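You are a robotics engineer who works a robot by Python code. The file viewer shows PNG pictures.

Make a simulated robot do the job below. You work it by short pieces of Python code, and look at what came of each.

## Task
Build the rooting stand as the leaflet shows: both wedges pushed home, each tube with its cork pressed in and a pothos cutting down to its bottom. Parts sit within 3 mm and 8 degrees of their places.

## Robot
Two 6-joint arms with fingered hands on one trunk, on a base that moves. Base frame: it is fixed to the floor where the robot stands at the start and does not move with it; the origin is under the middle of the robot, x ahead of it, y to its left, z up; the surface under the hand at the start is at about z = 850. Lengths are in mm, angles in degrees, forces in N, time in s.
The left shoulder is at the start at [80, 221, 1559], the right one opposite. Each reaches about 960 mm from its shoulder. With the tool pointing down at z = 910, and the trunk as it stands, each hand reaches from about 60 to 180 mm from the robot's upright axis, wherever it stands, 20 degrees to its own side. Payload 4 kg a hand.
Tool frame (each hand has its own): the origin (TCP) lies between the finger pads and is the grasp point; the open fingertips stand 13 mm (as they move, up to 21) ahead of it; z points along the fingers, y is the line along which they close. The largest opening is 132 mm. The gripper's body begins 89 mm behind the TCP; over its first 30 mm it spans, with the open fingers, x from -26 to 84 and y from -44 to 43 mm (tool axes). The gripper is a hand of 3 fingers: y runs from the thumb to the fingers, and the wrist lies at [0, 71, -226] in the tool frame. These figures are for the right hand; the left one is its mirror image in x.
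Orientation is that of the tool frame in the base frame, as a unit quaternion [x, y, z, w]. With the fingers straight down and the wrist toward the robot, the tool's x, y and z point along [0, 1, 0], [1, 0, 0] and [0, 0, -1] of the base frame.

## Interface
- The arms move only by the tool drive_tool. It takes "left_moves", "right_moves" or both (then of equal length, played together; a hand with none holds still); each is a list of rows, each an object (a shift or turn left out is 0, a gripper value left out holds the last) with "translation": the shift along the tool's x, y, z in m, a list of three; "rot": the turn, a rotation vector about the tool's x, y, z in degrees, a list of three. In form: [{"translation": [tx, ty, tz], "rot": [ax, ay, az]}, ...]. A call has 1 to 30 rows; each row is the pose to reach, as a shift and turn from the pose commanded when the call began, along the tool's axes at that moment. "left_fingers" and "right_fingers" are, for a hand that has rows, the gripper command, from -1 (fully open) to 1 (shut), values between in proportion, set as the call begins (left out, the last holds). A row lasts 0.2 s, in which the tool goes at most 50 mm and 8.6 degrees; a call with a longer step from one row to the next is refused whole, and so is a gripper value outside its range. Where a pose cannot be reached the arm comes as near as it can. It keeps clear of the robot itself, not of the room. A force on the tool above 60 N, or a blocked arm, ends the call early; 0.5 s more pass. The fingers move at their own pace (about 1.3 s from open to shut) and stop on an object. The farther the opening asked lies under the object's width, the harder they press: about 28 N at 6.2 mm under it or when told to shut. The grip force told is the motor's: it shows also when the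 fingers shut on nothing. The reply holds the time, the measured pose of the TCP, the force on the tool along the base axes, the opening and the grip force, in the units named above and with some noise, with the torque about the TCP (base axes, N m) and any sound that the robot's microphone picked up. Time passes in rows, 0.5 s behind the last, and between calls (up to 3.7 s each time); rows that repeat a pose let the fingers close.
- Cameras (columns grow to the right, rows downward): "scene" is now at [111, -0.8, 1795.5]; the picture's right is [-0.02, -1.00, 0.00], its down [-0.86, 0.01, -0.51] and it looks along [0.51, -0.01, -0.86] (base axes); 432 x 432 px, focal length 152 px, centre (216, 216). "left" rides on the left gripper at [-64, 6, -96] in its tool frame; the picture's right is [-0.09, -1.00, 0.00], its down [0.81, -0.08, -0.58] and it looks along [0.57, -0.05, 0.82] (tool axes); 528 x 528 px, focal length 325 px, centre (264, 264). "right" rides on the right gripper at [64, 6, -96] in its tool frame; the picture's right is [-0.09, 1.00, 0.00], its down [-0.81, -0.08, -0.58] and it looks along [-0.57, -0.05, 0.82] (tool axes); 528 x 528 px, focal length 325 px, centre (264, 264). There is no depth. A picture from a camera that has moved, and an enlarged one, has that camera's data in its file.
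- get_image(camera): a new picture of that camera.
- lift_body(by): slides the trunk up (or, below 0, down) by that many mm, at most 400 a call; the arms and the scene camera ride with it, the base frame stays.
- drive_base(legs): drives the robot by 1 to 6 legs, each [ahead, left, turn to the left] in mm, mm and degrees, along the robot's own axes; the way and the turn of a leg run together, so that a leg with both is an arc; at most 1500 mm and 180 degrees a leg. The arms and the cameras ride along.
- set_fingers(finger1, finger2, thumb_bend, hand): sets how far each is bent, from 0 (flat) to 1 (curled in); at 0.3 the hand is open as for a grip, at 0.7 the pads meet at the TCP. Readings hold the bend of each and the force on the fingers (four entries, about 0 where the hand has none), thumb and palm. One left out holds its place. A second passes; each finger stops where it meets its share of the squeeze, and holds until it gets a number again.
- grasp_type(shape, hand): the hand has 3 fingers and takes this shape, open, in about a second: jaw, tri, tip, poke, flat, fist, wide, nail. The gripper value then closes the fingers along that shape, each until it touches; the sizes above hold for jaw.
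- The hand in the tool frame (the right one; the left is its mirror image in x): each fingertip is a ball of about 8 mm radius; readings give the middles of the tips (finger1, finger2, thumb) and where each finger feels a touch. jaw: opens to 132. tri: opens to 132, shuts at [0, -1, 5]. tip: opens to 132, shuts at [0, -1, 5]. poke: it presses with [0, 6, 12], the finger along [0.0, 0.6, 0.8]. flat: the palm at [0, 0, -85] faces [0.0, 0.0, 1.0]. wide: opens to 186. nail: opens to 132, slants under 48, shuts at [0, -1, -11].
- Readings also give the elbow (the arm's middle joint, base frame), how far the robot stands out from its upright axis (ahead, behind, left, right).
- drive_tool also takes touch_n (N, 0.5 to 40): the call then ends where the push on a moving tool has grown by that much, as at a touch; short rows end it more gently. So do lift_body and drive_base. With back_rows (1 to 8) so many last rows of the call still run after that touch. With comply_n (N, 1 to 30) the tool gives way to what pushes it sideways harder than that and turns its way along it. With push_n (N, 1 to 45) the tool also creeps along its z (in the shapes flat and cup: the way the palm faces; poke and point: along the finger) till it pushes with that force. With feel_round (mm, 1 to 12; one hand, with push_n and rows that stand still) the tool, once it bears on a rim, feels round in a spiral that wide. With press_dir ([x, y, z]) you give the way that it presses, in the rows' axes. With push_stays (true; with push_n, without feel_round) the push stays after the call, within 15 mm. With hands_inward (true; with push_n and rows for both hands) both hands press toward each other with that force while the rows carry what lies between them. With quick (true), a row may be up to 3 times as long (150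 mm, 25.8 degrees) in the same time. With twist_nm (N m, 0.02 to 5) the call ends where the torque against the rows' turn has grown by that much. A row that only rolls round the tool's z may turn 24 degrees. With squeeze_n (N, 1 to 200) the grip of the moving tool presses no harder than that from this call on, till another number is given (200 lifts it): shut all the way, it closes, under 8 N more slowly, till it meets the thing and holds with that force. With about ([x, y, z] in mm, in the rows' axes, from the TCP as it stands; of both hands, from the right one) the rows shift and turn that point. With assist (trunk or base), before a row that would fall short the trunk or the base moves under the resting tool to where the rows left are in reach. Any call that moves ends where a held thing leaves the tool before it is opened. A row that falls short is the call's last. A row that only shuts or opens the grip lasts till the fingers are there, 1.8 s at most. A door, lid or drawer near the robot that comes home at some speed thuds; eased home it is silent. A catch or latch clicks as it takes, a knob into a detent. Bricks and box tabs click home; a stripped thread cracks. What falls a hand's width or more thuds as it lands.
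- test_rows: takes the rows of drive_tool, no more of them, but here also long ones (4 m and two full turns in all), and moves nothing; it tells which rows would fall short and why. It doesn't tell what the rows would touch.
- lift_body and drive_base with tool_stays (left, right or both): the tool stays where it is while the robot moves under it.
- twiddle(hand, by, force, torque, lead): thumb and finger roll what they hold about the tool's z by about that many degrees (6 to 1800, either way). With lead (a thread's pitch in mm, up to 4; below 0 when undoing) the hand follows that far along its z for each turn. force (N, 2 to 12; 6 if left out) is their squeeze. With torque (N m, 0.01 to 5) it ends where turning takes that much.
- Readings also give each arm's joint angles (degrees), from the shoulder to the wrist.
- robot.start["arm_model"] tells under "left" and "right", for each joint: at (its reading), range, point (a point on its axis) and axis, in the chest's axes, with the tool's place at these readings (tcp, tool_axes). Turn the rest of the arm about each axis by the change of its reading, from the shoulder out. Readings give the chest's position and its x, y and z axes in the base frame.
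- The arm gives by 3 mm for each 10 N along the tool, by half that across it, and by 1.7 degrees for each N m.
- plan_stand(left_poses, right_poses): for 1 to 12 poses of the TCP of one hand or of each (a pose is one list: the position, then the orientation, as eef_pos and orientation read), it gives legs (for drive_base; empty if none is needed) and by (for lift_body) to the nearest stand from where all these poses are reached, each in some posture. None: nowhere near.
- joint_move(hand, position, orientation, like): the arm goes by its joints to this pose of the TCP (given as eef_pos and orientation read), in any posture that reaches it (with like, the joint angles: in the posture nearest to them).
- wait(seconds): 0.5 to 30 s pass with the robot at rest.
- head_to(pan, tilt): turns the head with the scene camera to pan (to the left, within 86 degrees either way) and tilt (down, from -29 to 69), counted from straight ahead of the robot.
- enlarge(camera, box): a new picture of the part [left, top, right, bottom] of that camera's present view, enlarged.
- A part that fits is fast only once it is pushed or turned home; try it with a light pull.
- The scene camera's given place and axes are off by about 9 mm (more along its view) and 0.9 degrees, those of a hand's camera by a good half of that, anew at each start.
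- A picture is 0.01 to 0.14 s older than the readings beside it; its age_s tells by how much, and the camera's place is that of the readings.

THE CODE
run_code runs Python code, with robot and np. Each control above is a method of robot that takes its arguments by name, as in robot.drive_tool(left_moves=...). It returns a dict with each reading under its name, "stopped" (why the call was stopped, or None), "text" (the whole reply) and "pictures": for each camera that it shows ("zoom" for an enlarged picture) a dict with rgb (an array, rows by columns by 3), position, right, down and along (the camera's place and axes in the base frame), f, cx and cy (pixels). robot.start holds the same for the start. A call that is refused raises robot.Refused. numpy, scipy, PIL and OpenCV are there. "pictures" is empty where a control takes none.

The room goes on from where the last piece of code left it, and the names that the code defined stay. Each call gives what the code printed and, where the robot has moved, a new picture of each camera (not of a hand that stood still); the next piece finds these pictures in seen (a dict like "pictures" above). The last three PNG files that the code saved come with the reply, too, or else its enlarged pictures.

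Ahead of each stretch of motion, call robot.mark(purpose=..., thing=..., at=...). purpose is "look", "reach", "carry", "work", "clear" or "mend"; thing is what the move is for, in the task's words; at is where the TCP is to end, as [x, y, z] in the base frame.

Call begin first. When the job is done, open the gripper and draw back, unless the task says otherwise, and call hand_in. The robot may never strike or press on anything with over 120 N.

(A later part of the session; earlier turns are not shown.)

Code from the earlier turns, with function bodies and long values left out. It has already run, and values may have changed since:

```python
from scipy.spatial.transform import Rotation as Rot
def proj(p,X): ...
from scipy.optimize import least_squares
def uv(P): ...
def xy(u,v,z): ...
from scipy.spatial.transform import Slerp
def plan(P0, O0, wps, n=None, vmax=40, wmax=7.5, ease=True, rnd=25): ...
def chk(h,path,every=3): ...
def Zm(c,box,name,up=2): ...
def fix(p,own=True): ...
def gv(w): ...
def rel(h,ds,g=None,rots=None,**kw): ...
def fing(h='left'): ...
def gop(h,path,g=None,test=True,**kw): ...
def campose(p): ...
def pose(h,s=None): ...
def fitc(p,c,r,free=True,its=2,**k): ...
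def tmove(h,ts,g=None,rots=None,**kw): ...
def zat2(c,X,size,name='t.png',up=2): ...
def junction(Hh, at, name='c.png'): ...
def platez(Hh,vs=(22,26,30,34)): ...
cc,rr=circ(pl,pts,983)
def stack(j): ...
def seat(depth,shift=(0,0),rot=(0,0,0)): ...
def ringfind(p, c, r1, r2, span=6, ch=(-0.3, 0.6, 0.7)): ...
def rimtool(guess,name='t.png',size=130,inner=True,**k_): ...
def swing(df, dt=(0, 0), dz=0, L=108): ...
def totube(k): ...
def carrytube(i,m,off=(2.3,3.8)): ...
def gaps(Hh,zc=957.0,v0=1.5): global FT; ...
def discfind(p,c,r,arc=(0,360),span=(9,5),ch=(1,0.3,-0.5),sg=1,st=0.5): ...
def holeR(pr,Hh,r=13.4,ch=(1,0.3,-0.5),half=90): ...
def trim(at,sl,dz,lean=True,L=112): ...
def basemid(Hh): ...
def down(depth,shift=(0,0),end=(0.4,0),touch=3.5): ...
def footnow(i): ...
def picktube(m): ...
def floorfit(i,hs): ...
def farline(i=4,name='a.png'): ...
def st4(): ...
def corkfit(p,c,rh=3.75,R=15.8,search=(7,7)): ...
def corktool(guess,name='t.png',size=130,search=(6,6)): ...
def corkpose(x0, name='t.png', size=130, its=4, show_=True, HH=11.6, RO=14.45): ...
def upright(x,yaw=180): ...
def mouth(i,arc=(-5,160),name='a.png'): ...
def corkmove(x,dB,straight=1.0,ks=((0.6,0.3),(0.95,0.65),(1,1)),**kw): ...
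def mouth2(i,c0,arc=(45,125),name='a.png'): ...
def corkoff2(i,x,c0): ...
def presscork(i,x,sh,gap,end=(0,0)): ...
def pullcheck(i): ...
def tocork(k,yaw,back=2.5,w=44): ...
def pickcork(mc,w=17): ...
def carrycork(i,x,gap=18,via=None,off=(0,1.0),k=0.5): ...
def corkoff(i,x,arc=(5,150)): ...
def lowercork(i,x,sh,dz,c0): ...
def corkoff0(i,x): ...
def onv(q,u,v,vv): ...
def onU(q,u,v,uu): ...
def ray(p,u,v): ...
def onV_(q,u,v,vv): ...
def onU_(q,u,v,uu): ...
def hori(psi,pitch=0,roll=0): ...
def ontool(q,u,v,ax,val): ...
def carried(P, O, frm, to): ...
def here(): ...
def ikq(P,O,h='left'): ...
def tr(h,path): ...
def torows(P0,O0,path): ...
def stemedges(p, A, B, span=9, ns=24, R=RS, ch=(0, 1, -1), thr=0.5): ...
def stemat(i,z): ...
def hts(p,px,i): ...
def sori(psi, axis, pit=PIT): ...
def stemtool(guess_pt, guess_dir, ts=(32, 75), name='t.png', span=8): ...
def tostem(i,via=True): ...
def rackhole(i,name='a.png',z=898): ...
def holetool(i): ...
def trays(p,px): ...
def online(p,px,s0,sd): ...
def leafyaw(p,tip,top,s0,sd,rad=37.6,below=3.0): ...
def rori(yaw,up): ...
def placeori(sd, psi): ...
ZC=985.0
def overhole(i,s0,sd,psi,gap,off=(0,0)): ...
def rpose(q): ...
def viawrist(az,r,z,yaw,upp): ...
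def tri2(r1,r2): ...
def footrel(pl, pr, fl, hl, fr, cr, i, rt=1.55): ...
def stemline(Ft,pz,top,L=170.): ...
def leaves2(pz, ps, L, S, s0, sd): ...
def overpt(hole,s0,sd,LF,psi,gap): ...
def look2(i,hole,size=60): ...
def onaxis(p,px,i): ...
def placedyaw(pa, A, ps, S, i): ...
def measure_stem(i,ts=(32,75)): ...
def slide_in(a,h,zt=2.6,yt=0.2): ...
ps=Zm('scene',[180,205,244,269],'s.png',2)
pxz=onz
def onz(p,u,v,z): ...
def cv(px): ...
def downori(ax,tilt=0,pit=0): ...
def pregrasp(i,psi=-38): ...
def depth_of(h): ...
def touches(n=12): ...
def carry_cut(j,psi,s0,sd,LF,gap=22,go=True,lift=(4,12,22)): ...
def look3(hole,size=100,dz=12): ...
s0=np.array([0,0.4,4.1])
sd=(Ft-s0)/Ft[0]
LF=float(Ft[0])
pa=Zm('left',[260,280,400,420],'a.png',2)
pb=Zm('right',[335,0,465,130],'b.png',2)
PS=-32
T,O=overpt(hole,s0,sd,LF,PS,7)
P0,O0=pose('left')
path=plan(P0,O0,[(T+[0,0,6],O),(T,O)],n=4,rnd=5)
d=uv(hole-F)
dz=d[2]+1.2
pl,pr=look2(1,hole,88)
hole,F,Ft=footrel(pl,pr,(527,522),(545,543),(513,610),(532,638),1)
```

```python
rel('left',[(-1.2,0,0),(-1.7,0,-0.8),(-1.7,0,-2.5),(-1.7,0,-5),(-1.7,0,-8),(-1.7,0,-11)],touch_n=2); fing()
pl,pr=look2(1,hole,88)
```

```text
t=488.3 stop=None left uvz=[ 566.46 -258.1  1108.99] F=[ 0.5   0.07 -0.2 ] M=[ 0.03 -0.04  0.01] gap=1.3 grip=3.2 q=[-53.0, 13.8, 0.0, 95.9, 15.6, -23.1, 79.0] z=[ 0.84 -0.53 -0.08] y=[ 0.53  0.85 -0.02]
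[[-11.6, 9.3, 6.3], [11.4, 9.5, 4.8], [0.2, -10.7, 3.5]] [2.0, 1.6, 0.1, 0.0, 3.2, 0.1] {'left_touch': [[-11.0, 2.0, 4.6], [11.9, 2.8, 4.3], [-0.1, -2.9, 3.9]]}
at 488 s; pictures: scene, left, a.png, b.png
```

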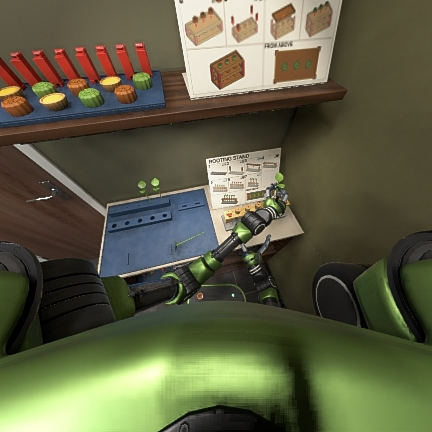

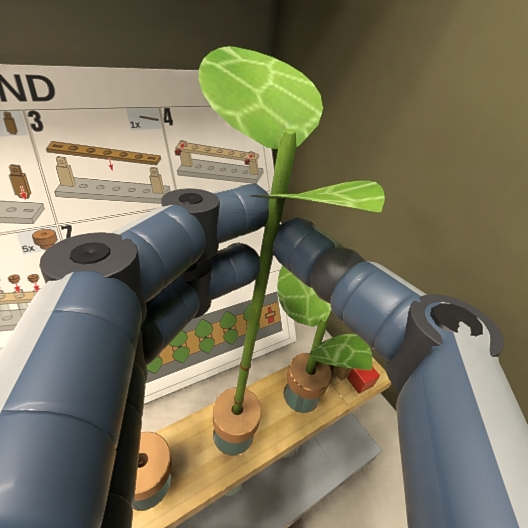

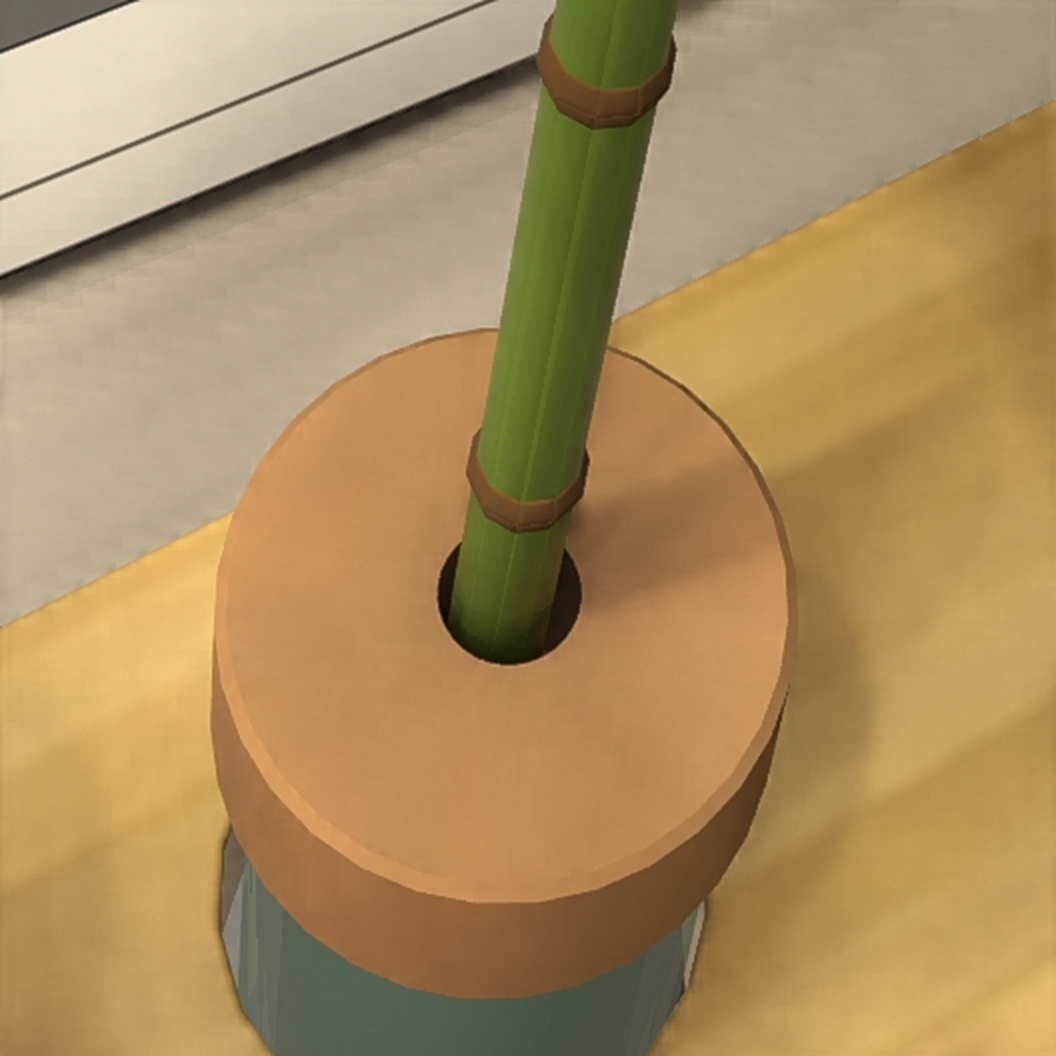

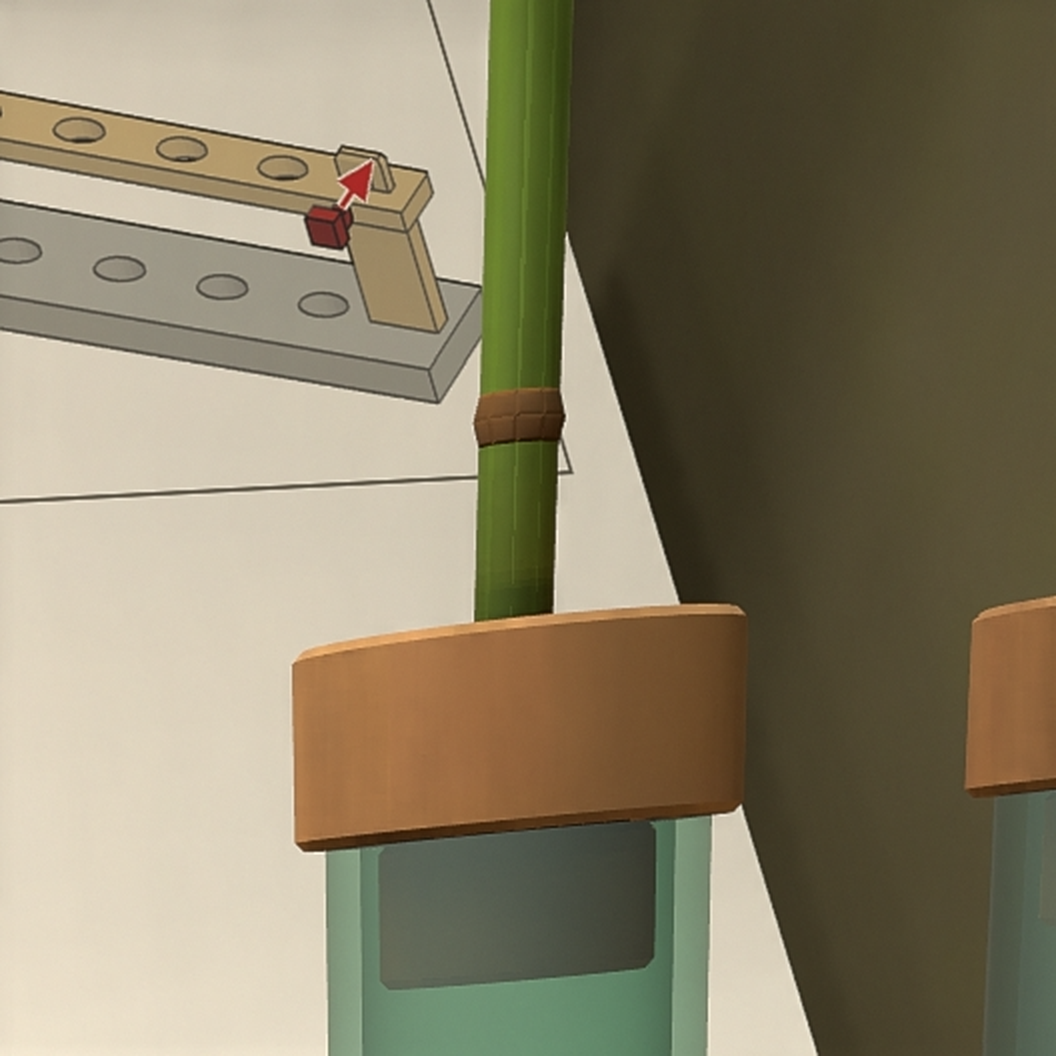

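```python
def feed(s0,sd,psi,ztcp,off=(0,0),step=5):
    P0,O0=pose('left'); A=P0+O0@s0; dv=O0@sd; t0=(ZC-8-A[2])/dv[2]; X=A+dv*t0; O1=placeori(sd,psi); sl=Slerp([0,1],Rot.from_matrix(np.array([O0,O1])))
    print('lean',np.degrees(np.arccos(-dv[2]/np.linalg.norm(dv))).round(2),uv(dv).round(3),'turn',np.degrees(Rot.from_matrix(O0.T@O1).magnitude()).round(2))
    D=P0[2]-ztcp; n=int(np.ceil(D/step)); path=[]
    for k in range(1,n+1):
        dd=D*k/n; f=min(1,dd/45); O=sl(f).as_matrix(); P=X+xy(off[0],off[1],0)*f-O@(s0+sd*(t0-dd)); path.append((P,O))
    print(n,uv(path[-1][0]).round(1)); return path
s0=np.array([0,0.4,4.1]); sd=(Ft-s0)/Ft[0]; LF=float(Ft[0])
path=feed(s0,sd,-32,1022,off=(-0.2,-0.4))
gop('left',path,touch_n=2.5); fing()
pl=zat2('left',hole+[0,0,5],170,'a.png',2); pr=Zm('right',[200,0,460,260],'b.png',2)
```

```text
lean 1.56 [ 0.02  0.02 -1.  ] turn 1.57
18 [ 569.  -256.3 1021.7]
t=492.4 stop=None left uvz=[ 567.85 -255.58 1022.99] F=[ 0.28  0.14 -0.1 ] M=[0. 0. 0.] gap=1.3 grip=2.9 q=[-52.8, 12.4, 0.0, 83.2, 37.6, -9.5, 57.5] z=[ 0.85 -0.53 -0.08] y=[ 0.52  0.85 -0.04]
[[-11.6, 9.3, 6.3], [11.4, 9.5, 4.8], [0.2, -10.7, 3.5]] [1.7, 1.5, 0.0, 0.1, 3.3, 0.1] {'left_touch': [[-11.4, 1.6, 4.7], [12.7, 3.2, 4.6], [0.5, -3.2, 3.4]]}
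at 492 s; pictures: scene, left, a.png, b.png
```

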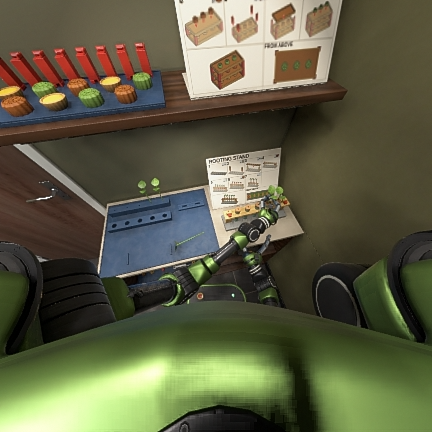

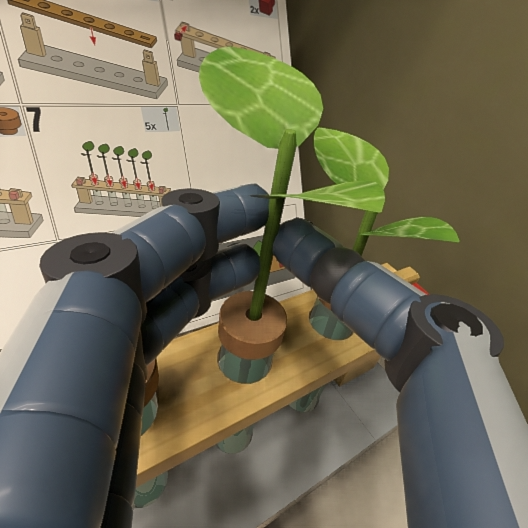

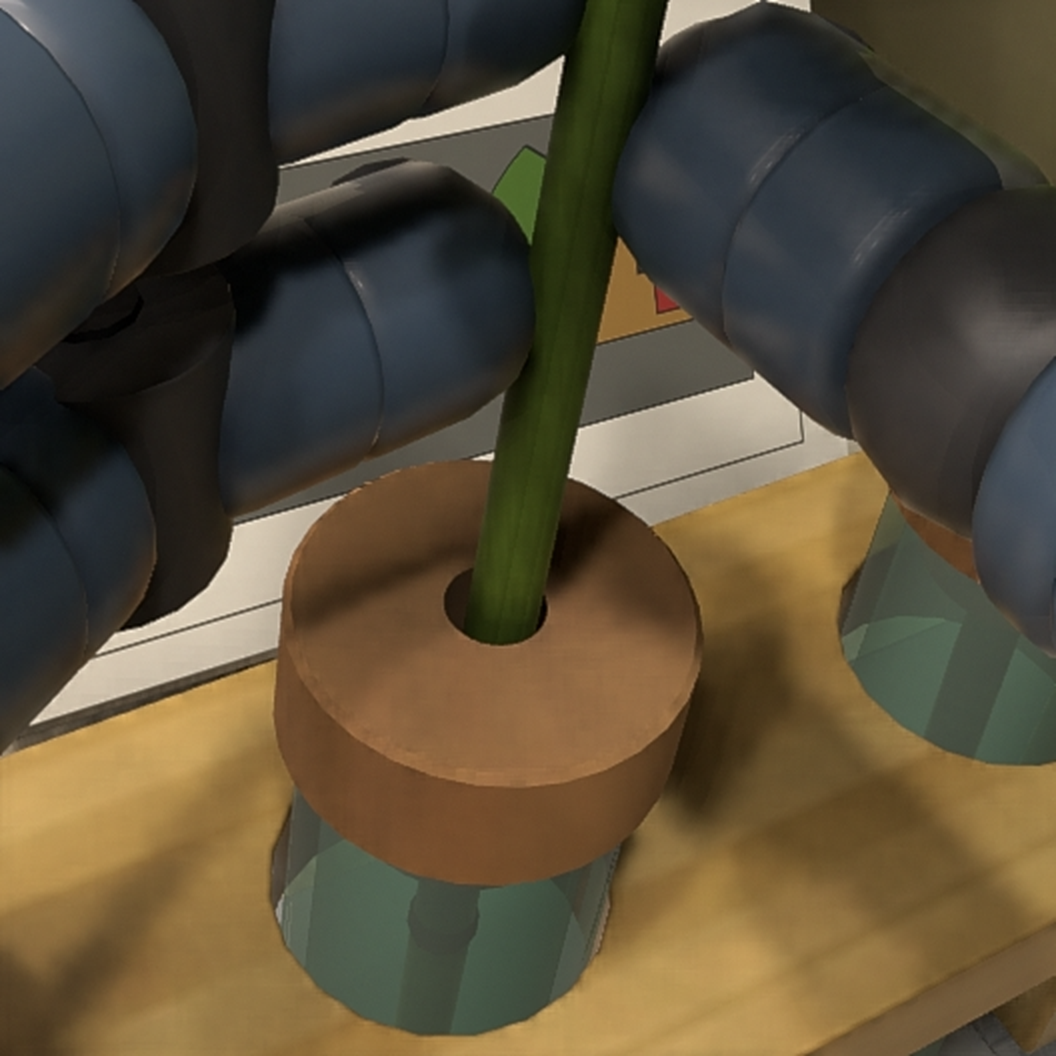

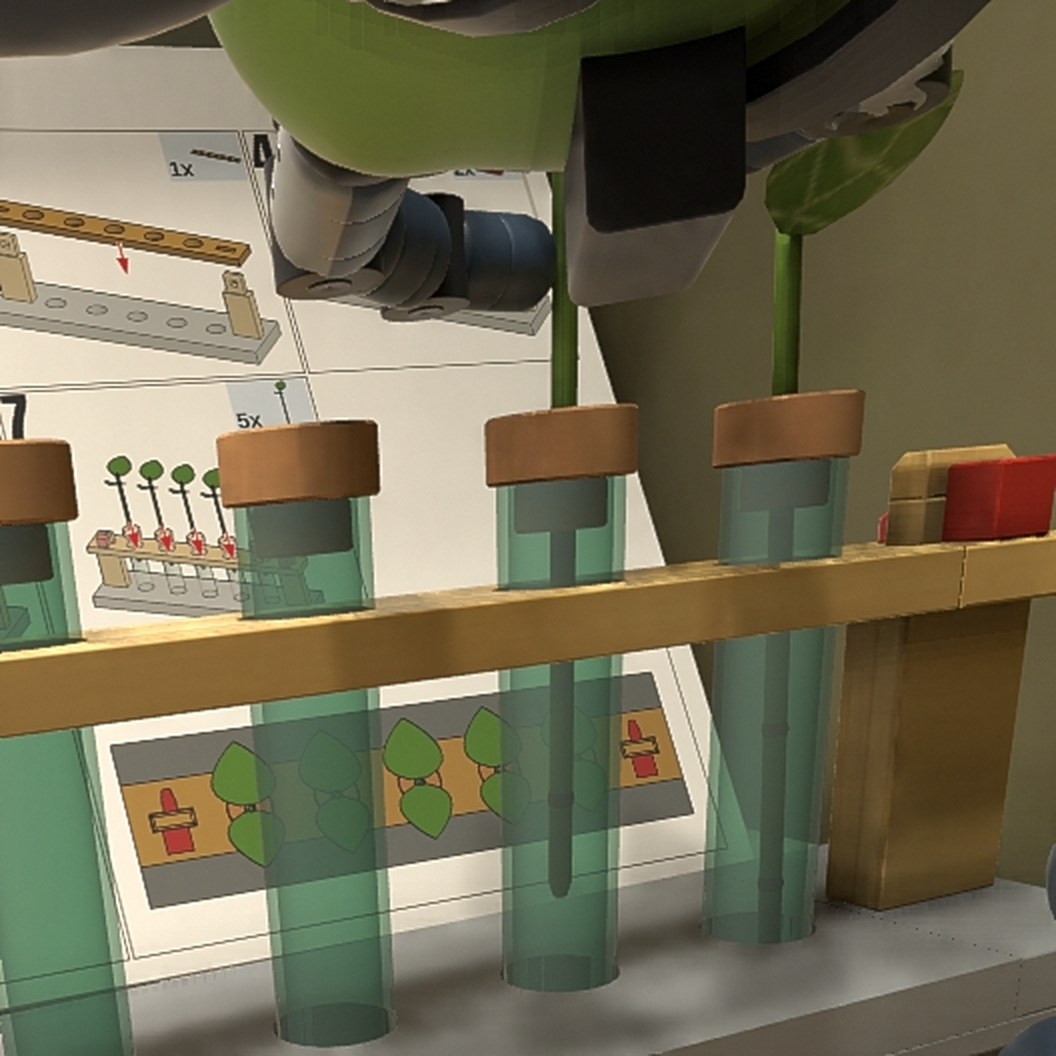

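```python
rel('left',[(0.1,0.2,-5),(0.2,0.4,-9.5),(0.3,0.5,-12.5),(0.3,0.5,-14)],touch_n=2.5)
robot.mark(purpose='clear',thing='pothos cutting',at=pose('left')[0].tolist())
tmove('left',[(0,0,0)],g=gv(24))
pl=Zm('left',[120,20,460,360],'a.png',2); pr=Zm('right',[200,0,460,260],'b.png',2)
```

```text
t=493.6 stop=None left uvz=[ 568.32 -255.5  1006.94] F=[ 0.1   0.01 -1.  ] M=[ 0.   -0.01 -0.02] gap=1.4 grip=2.6 q=[-52.8, 12.4, 0.0, 80.7, 48.9, -7.6, 46.1] z=[ 0.85 -0.53 -0.08] y=[ 0.52  0.85 -0.04]
t=494.8 stop=None left uvz=[ 568.29 -255.49 1006.8 ] F=[ 0.17  0.22 -0.1 ] M=[0.02 0.01 0.  ] gap=23.2 grip=0.1 q=[-52.8, 12.4, 0.0, 80.7, 48.9, -7.6, 46.1] z=[ 0.85 -0.53 -0.08] y=[ 0.52  0.85 -0.04]
at 495 s; pictures: scene, left, a.png, b.png
```

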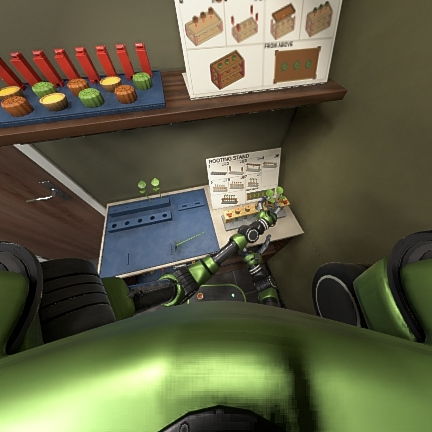

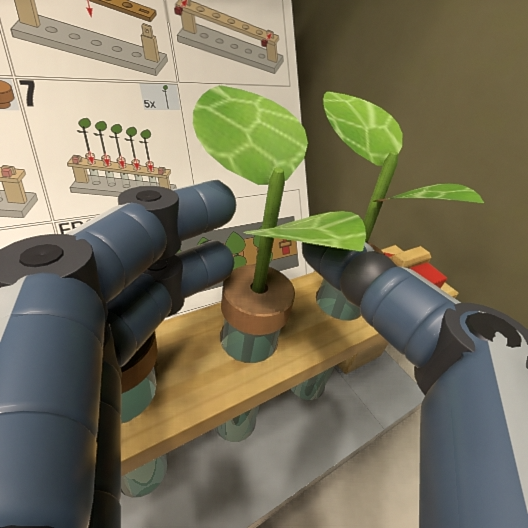

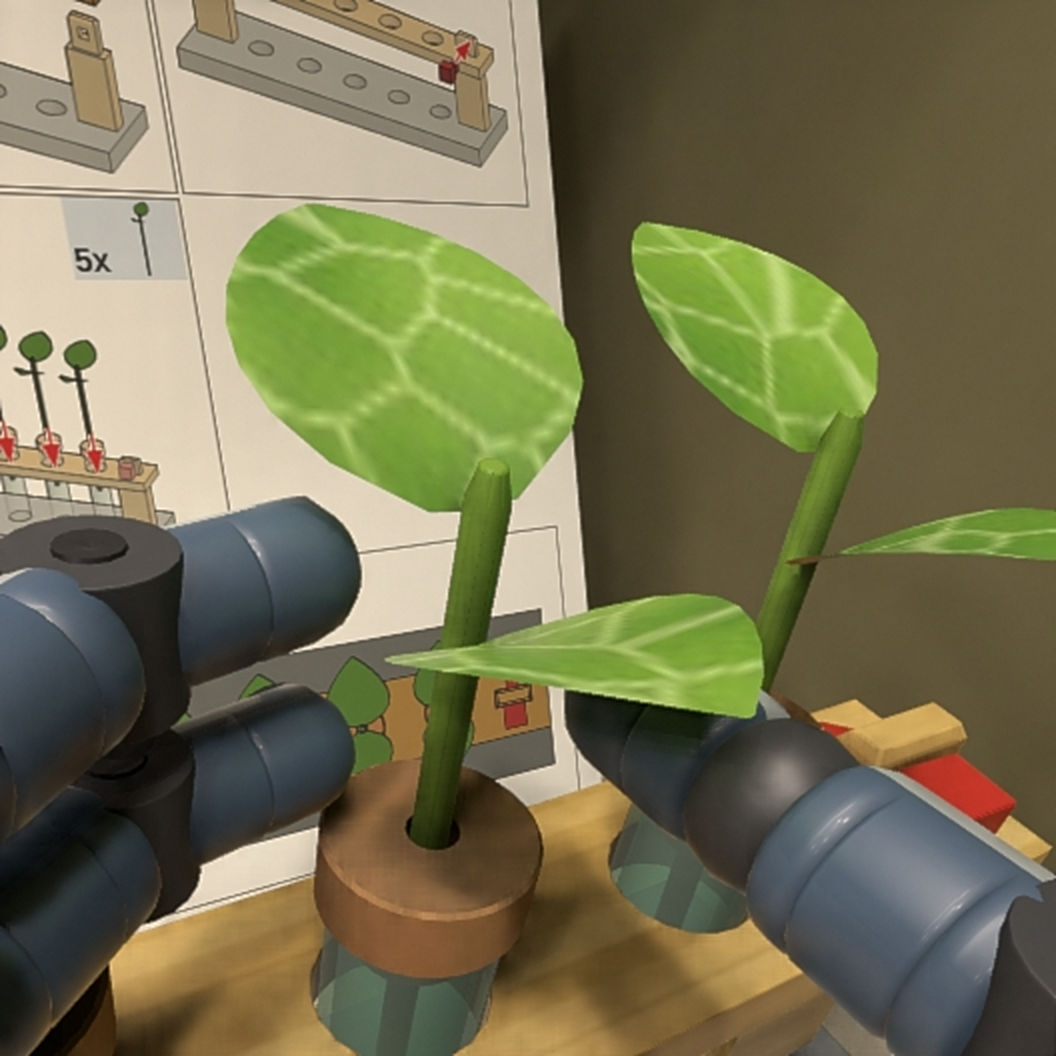

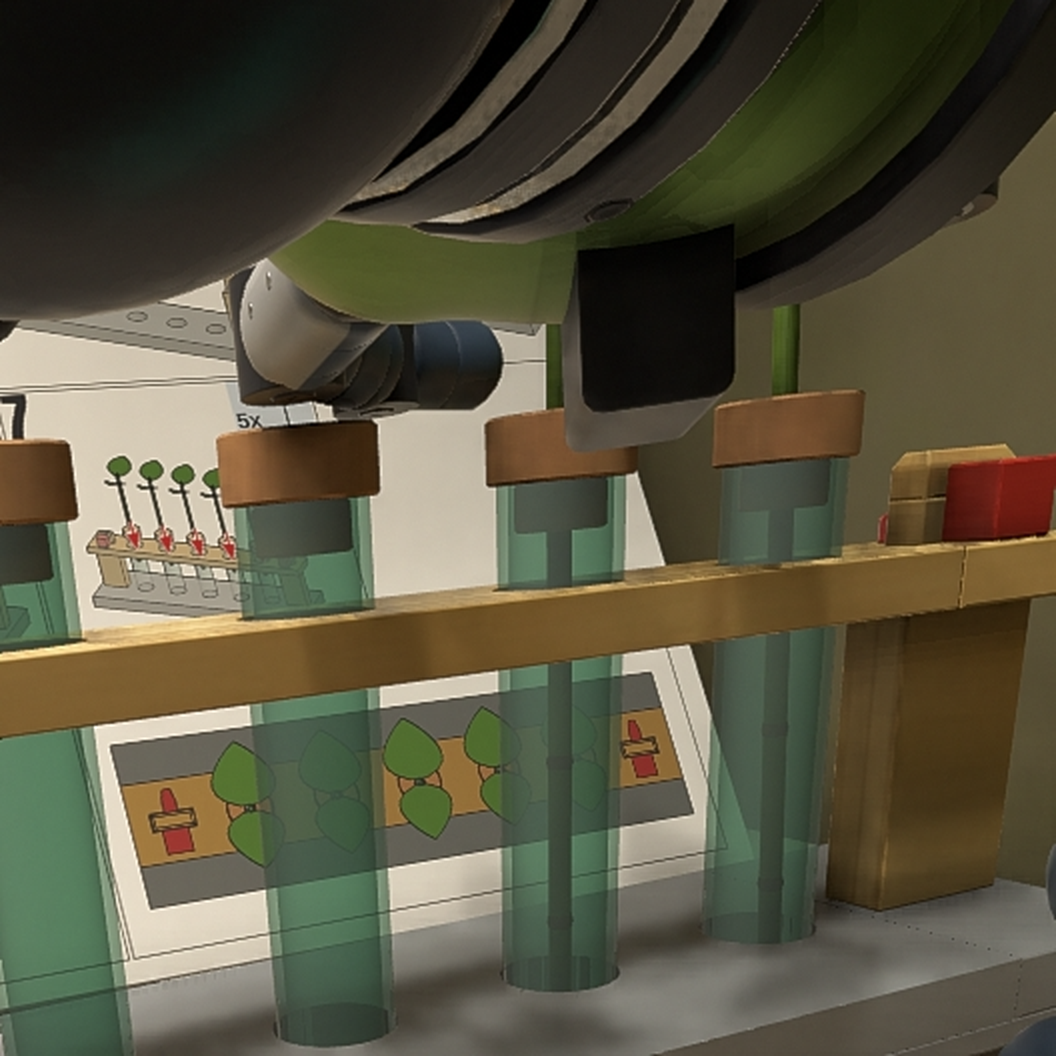

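```python
print('nodes',onaxis(pr,(560,921),1),onaxis(pr,(559,762),1),'first',onaxis(pr,(770,885),0),onaxis(pr,(775,729),0))
leafyaw(pl,(752,717),(492,467),np.array([0,0.6,4.5]),np.array([1,0.04,0.08]))
pf=Zm('left',[205,335,335,465],'a.png',2); pg=Zm('right',[310,150,420,260],'b.png',2)
```

```text
nodes [ 571.8 -257.6  883.3] [ 572.  -257.3  918.2] first [ 570.7 -315.5  881.8] [ 571.5 -314.6  917.8]
top -26.2 by radius [(np.float64(29.5), np.float64(2.5)), (np.float64(100.3), np.float64(30.2))] by height 30.5 37.1
at 495 s; pictures: a.png, b.png
```

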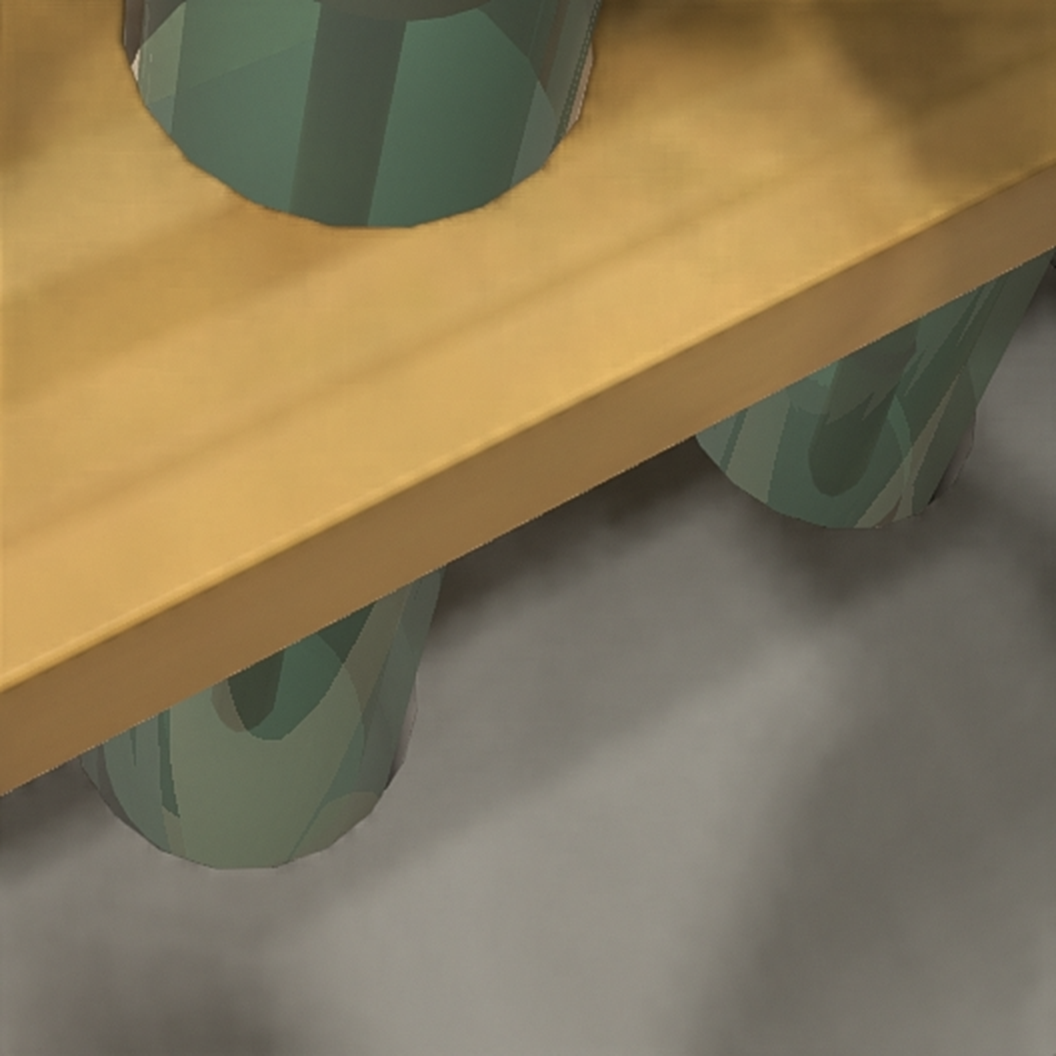

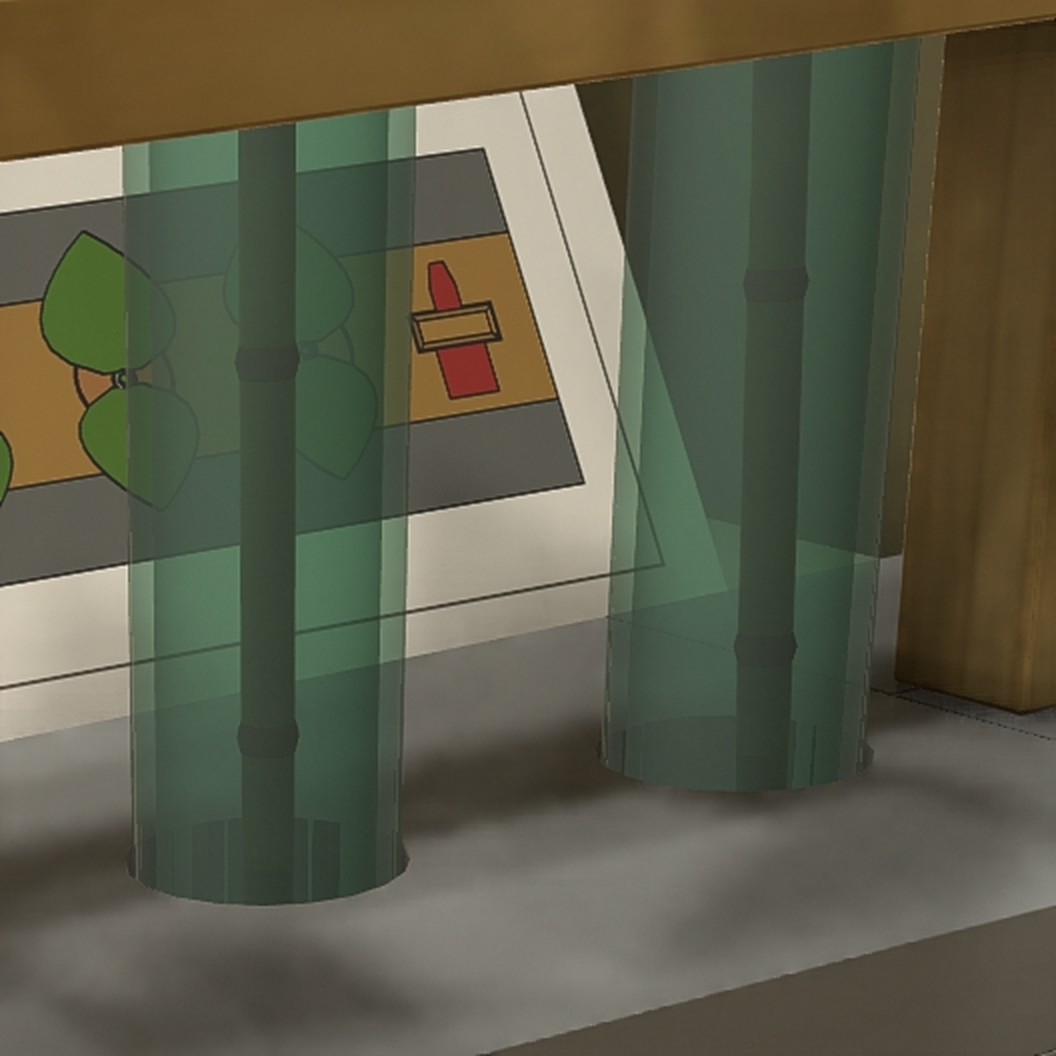

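```python
def circ(p,pxs,z):
    E=np.array([pxz(p,q,z) for q in pxs]); s=least_squares(lambda x:np.hypot(E[:,0]-x[0],E[:,1]-x[1])-x[2],[*E[:,:2].mean(0),12]); return s.x.round(2),np.abs(s.fun).max().round(2)
zb=872
for pxs,ft in [([(697,437),(735,477),(772,505),(815,523),(860,529),(905,521),(938,503),(965,468),(975,420)],(832,495)),([(82,765),(112,810),(160,849),(215,867),(278,866),(335,843),(378,801),(408,750),(416,705)],(253,730))]:
    c,e=circ(pf,pxs,zb); f=pxz(pf,ft,862.6); cam=uv(fix(pf)['position']); w=(f-cam)[:2]; w/=np.linalg.norm(w); f[:2]+=1.55*w
    print(c,e,'foot',f.round(2),'off',(f[:2]-c[:2]).round(2),'along/left',((f[:2]-c[:2])@w).round(2),np.cross(w,f[:2]-c[:2]).round(2))
print(onaxis(pg,(736,753),0),onaxis(pg,(268,860),1))
```

```text
[ 570.82 -312.28   12.93] 0.25 foot [ 566.31 -312.77  862.6 ] off [-4.51 -0.49] along/left -1.9 -4.12
[ 571.01 -256.33   13.14] 0.1 foot [ 572.12 -258.98  862.6 ] off [ 1.11 -2.65] along/left 2.53 -1.37
[ 572.  -314.1  871.3] [ 571.7 -257.7  871.2]
at 495 s; pictures: none, as the robot has not moved
```

```python
def relpt(pl,pr,tl,hl,tr_,cr):
    ql,qr=fix(pl),fix(pr); o,d=ray(ql,*hl); hole=o+d*(ZC-o[2])/d[2]
    o2,d2=ray(qr,*cr); w=(hole-o2)/np.linalg.norm(hole-o2); R_=Rot.from_rotvec(np.cross(d2/np.linalg.norm(d2),w)).as_matrix()
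    o2,df=ray(qr,*tr_); X,e=tri2(ray(ql,*tl),(o2,R_@df)); print('hole',uv(hole).round(2),'point-hole',uv(X-hole).round(2),'miss',round(e,2)); return uv(X-hole)
c,rr,e,E=fitc(pa,(571,-314.5,985),13.7,sign=-1,span=2.0,ch=(1,0,-1)); print(c,rr,e)
relpt(pa,pb,(447,477),(364,810),(497,247),(490,805))
pf2=Zm('left',[215,140,415,340],'a.png',2)
```

```text
Traceback (most recent call last):
  File "code321", line 5, in <module>
    c,rr,e,E=fitc(pa,(571,-314.5,985),13.7,sign=-1,span=2.0,ch=(1,0,-1)); print(c,rr,e)
             ~~~~^^^^^^^^^^^^^^^^^^^^^^^^^^^^^^^^^^^^^^^^^^^^^^^^^^^^^^^
  File "code120", line 20, in fitc
    s=least_squares(f,[c[0],c[1],rr],loss='cauchy',f_scale=0.25); c[:2]=s.x[:2]; rr=s.x[2] if free else r
  File "code120", line 19, in <lambda>
    f=lambda x:np.hypot(E[:,0]-x[0],E[:,1]-x[1])-(x[2] if free else r)
                        ~^^^^^
IndexError: too many indices for array: array is 1-dimensional, but 2 were indexed
at 495 s; pictures: none, as the robot has not moved
```

```python
print(circ(pa,[(329,803),(336,826),(352,838),(368,842),(386,836),(398,817)],985))
print(circ(pa,[(219,785),(232,740),(265,705),(310,688),(500,835),(490,875),(460,915),(410,940),(360,942),(300,925),(250,885),(224,835)],985))
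relpt(pa,pb,(447,477),(364,810),(497,247),(490,805))
pf2=Zm('left',[215,140,415,340],'a.png',2)
```

```text
(array([ 571.08, -314.84,    3.5 ]), np.float64(0.1))
(array([ 571.36, -314.25,   14.13]), np.float64(0.38))
hole [ 570.99 -314.91  985.  ] point-hole [ 3.3   0.84 49.07] miss 0.17
at 495 s; pictures: a.png
```

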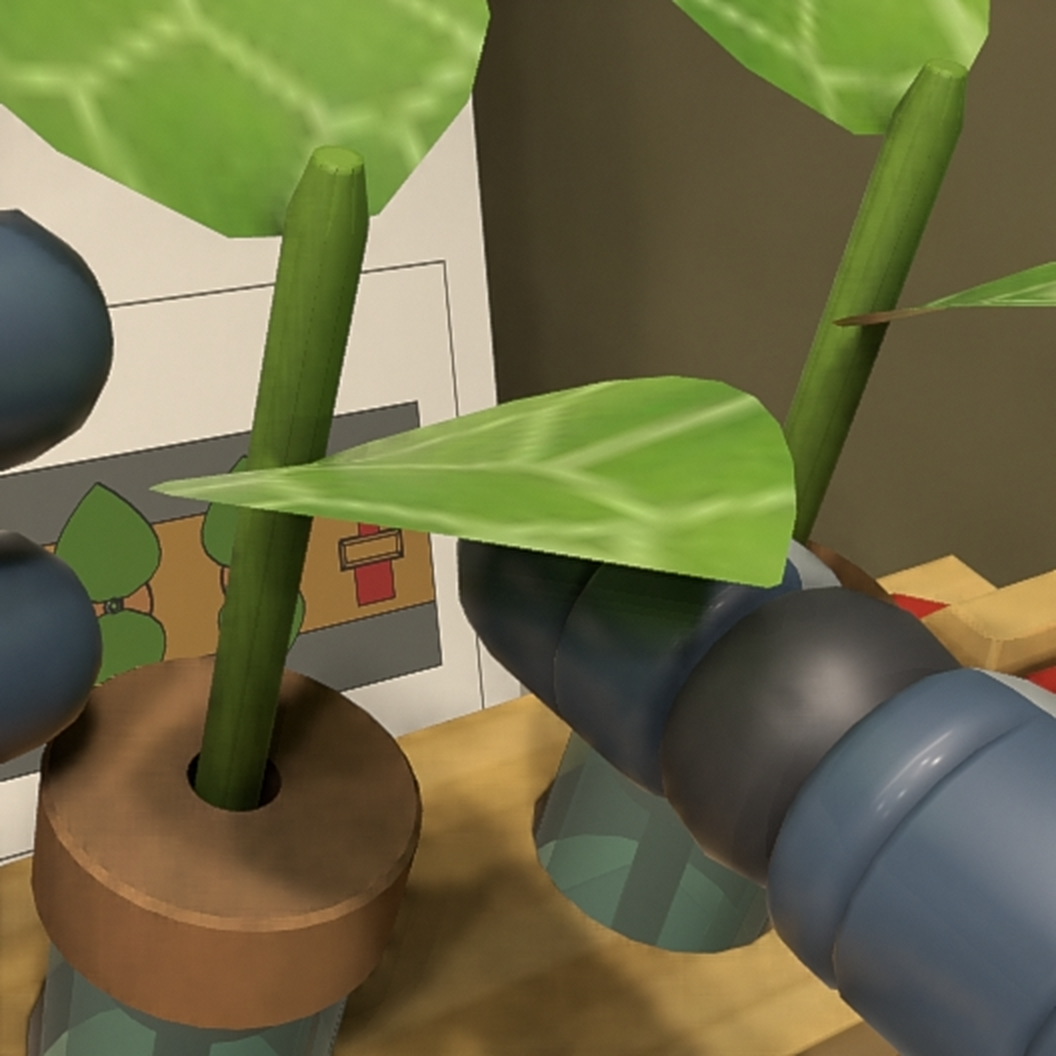

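```python
psA=ps
psB=zat2('scene',xy(515,200,865),56,'s.png',2)
print(proj(fix(psB),np.array([xy(505.2,268.6,862.3),xy(498.9,267.9,878),xy(544.6,103.5,862.3)])).round())
psC=zat2('scene',xy(500,250,865),28,'s2.png',2)
```

```text
[[249. 519.]
 [243. 520.]
 [687. 309.]]
at 495 s; pictures: s.png, s2.png
```

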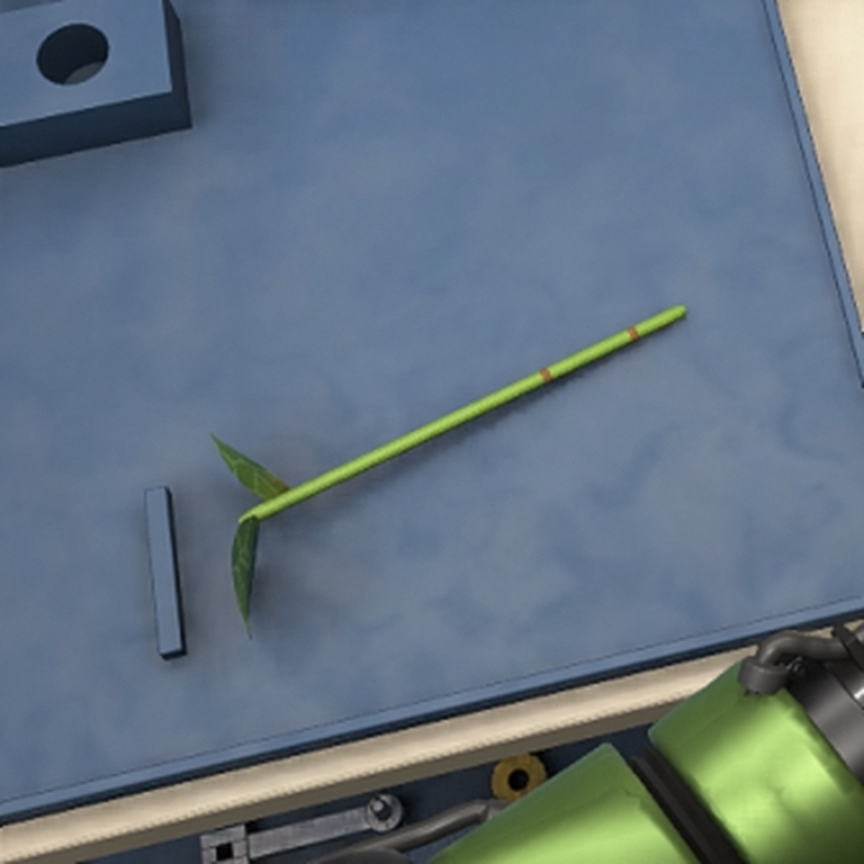

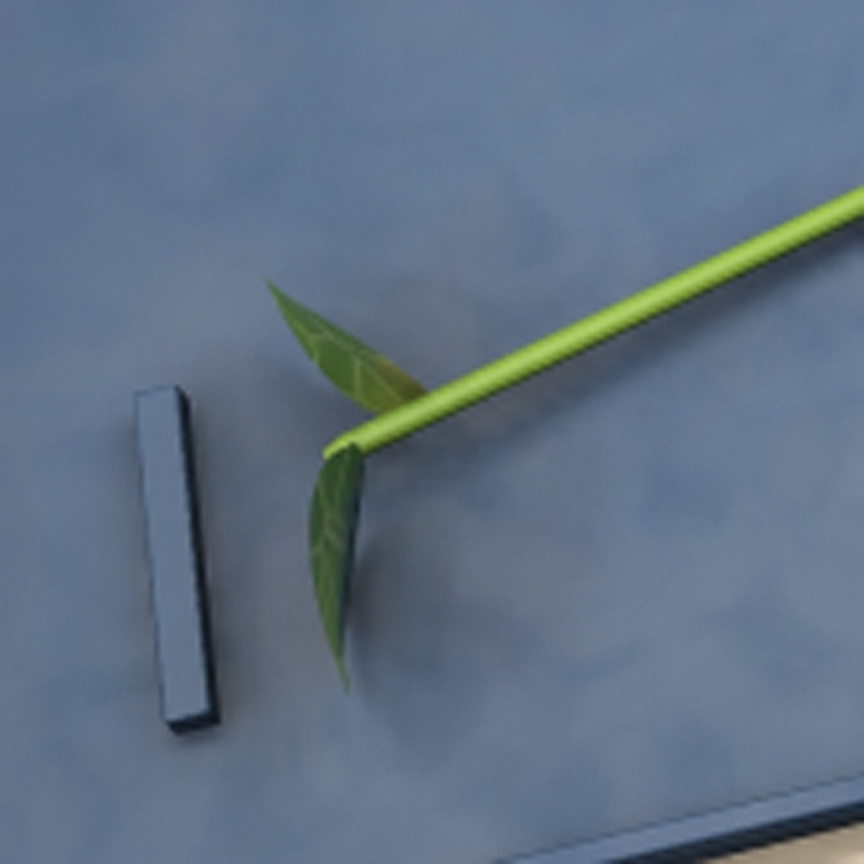

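```python
def leave_to(i,psi=-40,go=True):
    P0,O0=pose('left'); hz=O0[:,2]*[1,1,0]; hz/=np.linalg.norm(hz); p=uv(P0)
    first=[(P0-hz*s+[0,0,dz],O0) for s,dz in ((5,1),(17,2),(35,4),(56,9))]; q=uv(first[-1][0])
    Tp,Op=pregrasp(i,psi); t=uv(Tp); Om=Slerp([0,1],Rot.from_matrix(np.array([O0,Op])))
    wps=[(xy(q[0]-4,q[1]+38,1048),O0),(xy(565,max(q[1]+150,20),1052),Om(0.5).as_matrix()),(xy(700,t[1]-30,1002),Om(0.9).as_matrix()),(Tp,Op)]
    rest=plan(first[-1][0],O0,wps,ease=False,vmax=42,rnd=20); last=rest[-1]; prev=rest[-2]
    path=first+rest[:-1]+[(prev[0]*0.35+last[0]*0.65,last[1]),(prev[0]*0.08+last[0]*0.92,last[1]),last]
    print(len(path),tr('left',path)); print([uv(q).round().astype(int).tolist() for q,o in path])
    if go:
        robot.mark(purpose='clear',thing='pothos cutting',at=first[-1][0].tolist())
    return path
path=leave_to(1,go=False); chk('left',path,3)
```

```text
24 every row is in reach
[[564, -253, 1008], [554, -247, 1009], [539, -237, 1011], [521, -226, 1016], [518, -195, 1040], [523, -159, 1049], [532, -120, 1049], [541, -81, 1050], [550, -43, 1051], [559, -4, 1052], [571, 34, 1050], [585, 71, 1045], [599, 108, 1039], [613, 145, 1034], [628, 182, 1029], [642, 218, 1024], [656, 255, 1018], [670, 292, 1013], [685, 329, 1008], [701, 363, 1003], [734, 383, 999], [758, 393, 997], [768, 397, 996], [770, 398, 995]]
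0 [ 564. -253. 1008.] wrist [ 410.  -74. 1023.] D594 [-52.  12.  81.  53.  -8.  42.]
3 [ 521. -226. 1016.] wrist [ 367.  -47. 1031.] D557 [-56.   5.  91.  18.  -8.  77.]
6 [ 532. -120. 1049.] wrist [ 383.   62. 1065.] D467 [-47.  -9. 111.  43. -20.  53.]
9 [ 559.   -4. 1052.] wrist [ 417.  184. 1068.] D418 [-25. -20. 121.  71. -39.  26.]
12 [ 599.  108. 1039.] wrist [ 461.  299. 1057.] D423 [  3. -21. 120.  83. -68.  16.]
15 [ 642.  218. 1024.] wrist [ 508.  412. 1041.] D466 [ 27. -13. 112.  87. -92.  13.]
18 [ 685.  329. 1008.] wrist [ 554.  525. 1026.] D535 [  42.   -1.   97.   89. -108.   10.]
21 [758. 393. 997.] wrist [ 631.  592. 1015.] D616 [  45.   15.   75.   87. -112.    3.]
23 [770. 398. 995.] wrist [ 644.  597. 1014.] D628 [  44.   18.   71.   86. -111.    2.]
at 495 s; pictures: scene
```

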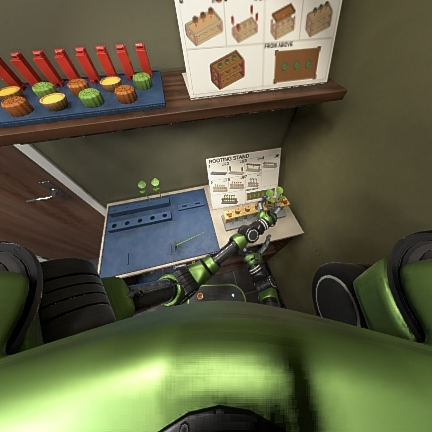

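```python
robot.mark(purpose='reach',thing='pothos cutting',at=(path[-1][0]+34*path[-1][1][:,2]).tolist())
gop('left',path)
pr1=Zm('right',[270,0,460,190],'b.png',2)
g,a,dd,h,e=measure_stem(1); print('depth',depth_of(h))
```

```text
t=500.9 stop=None left uvz=[769.62 398.92 994.86] F=[0.46 0.36 0.  ] M=[ 0.04 -0.01 -0.01] gap=23.3 grip=0.1 q=[44.5, 16.7, 0.0, 73.3, 86.7, -111.3, 3.6] z=[ 0.76 -0.64 -0.09] y=[ 0.64  0.77 -0.03]
guess [ 0.    0.31 38.92] [1.   0.01 0.06]
stem at x=0 [ 0.    0.33 38.92] slope [1.   0.02 0.06] r 2.488 23
hole 1 [795.99 375.33 898.  ] 3.616 0.01 tool [93.1  1.8 44.2]
scaled [795.  376.3 899.9] [91.4   1.86 42.65]
depth 38.71293802672071
at 501 s; pictures: scene, left, b.png, t.png, a.png
```

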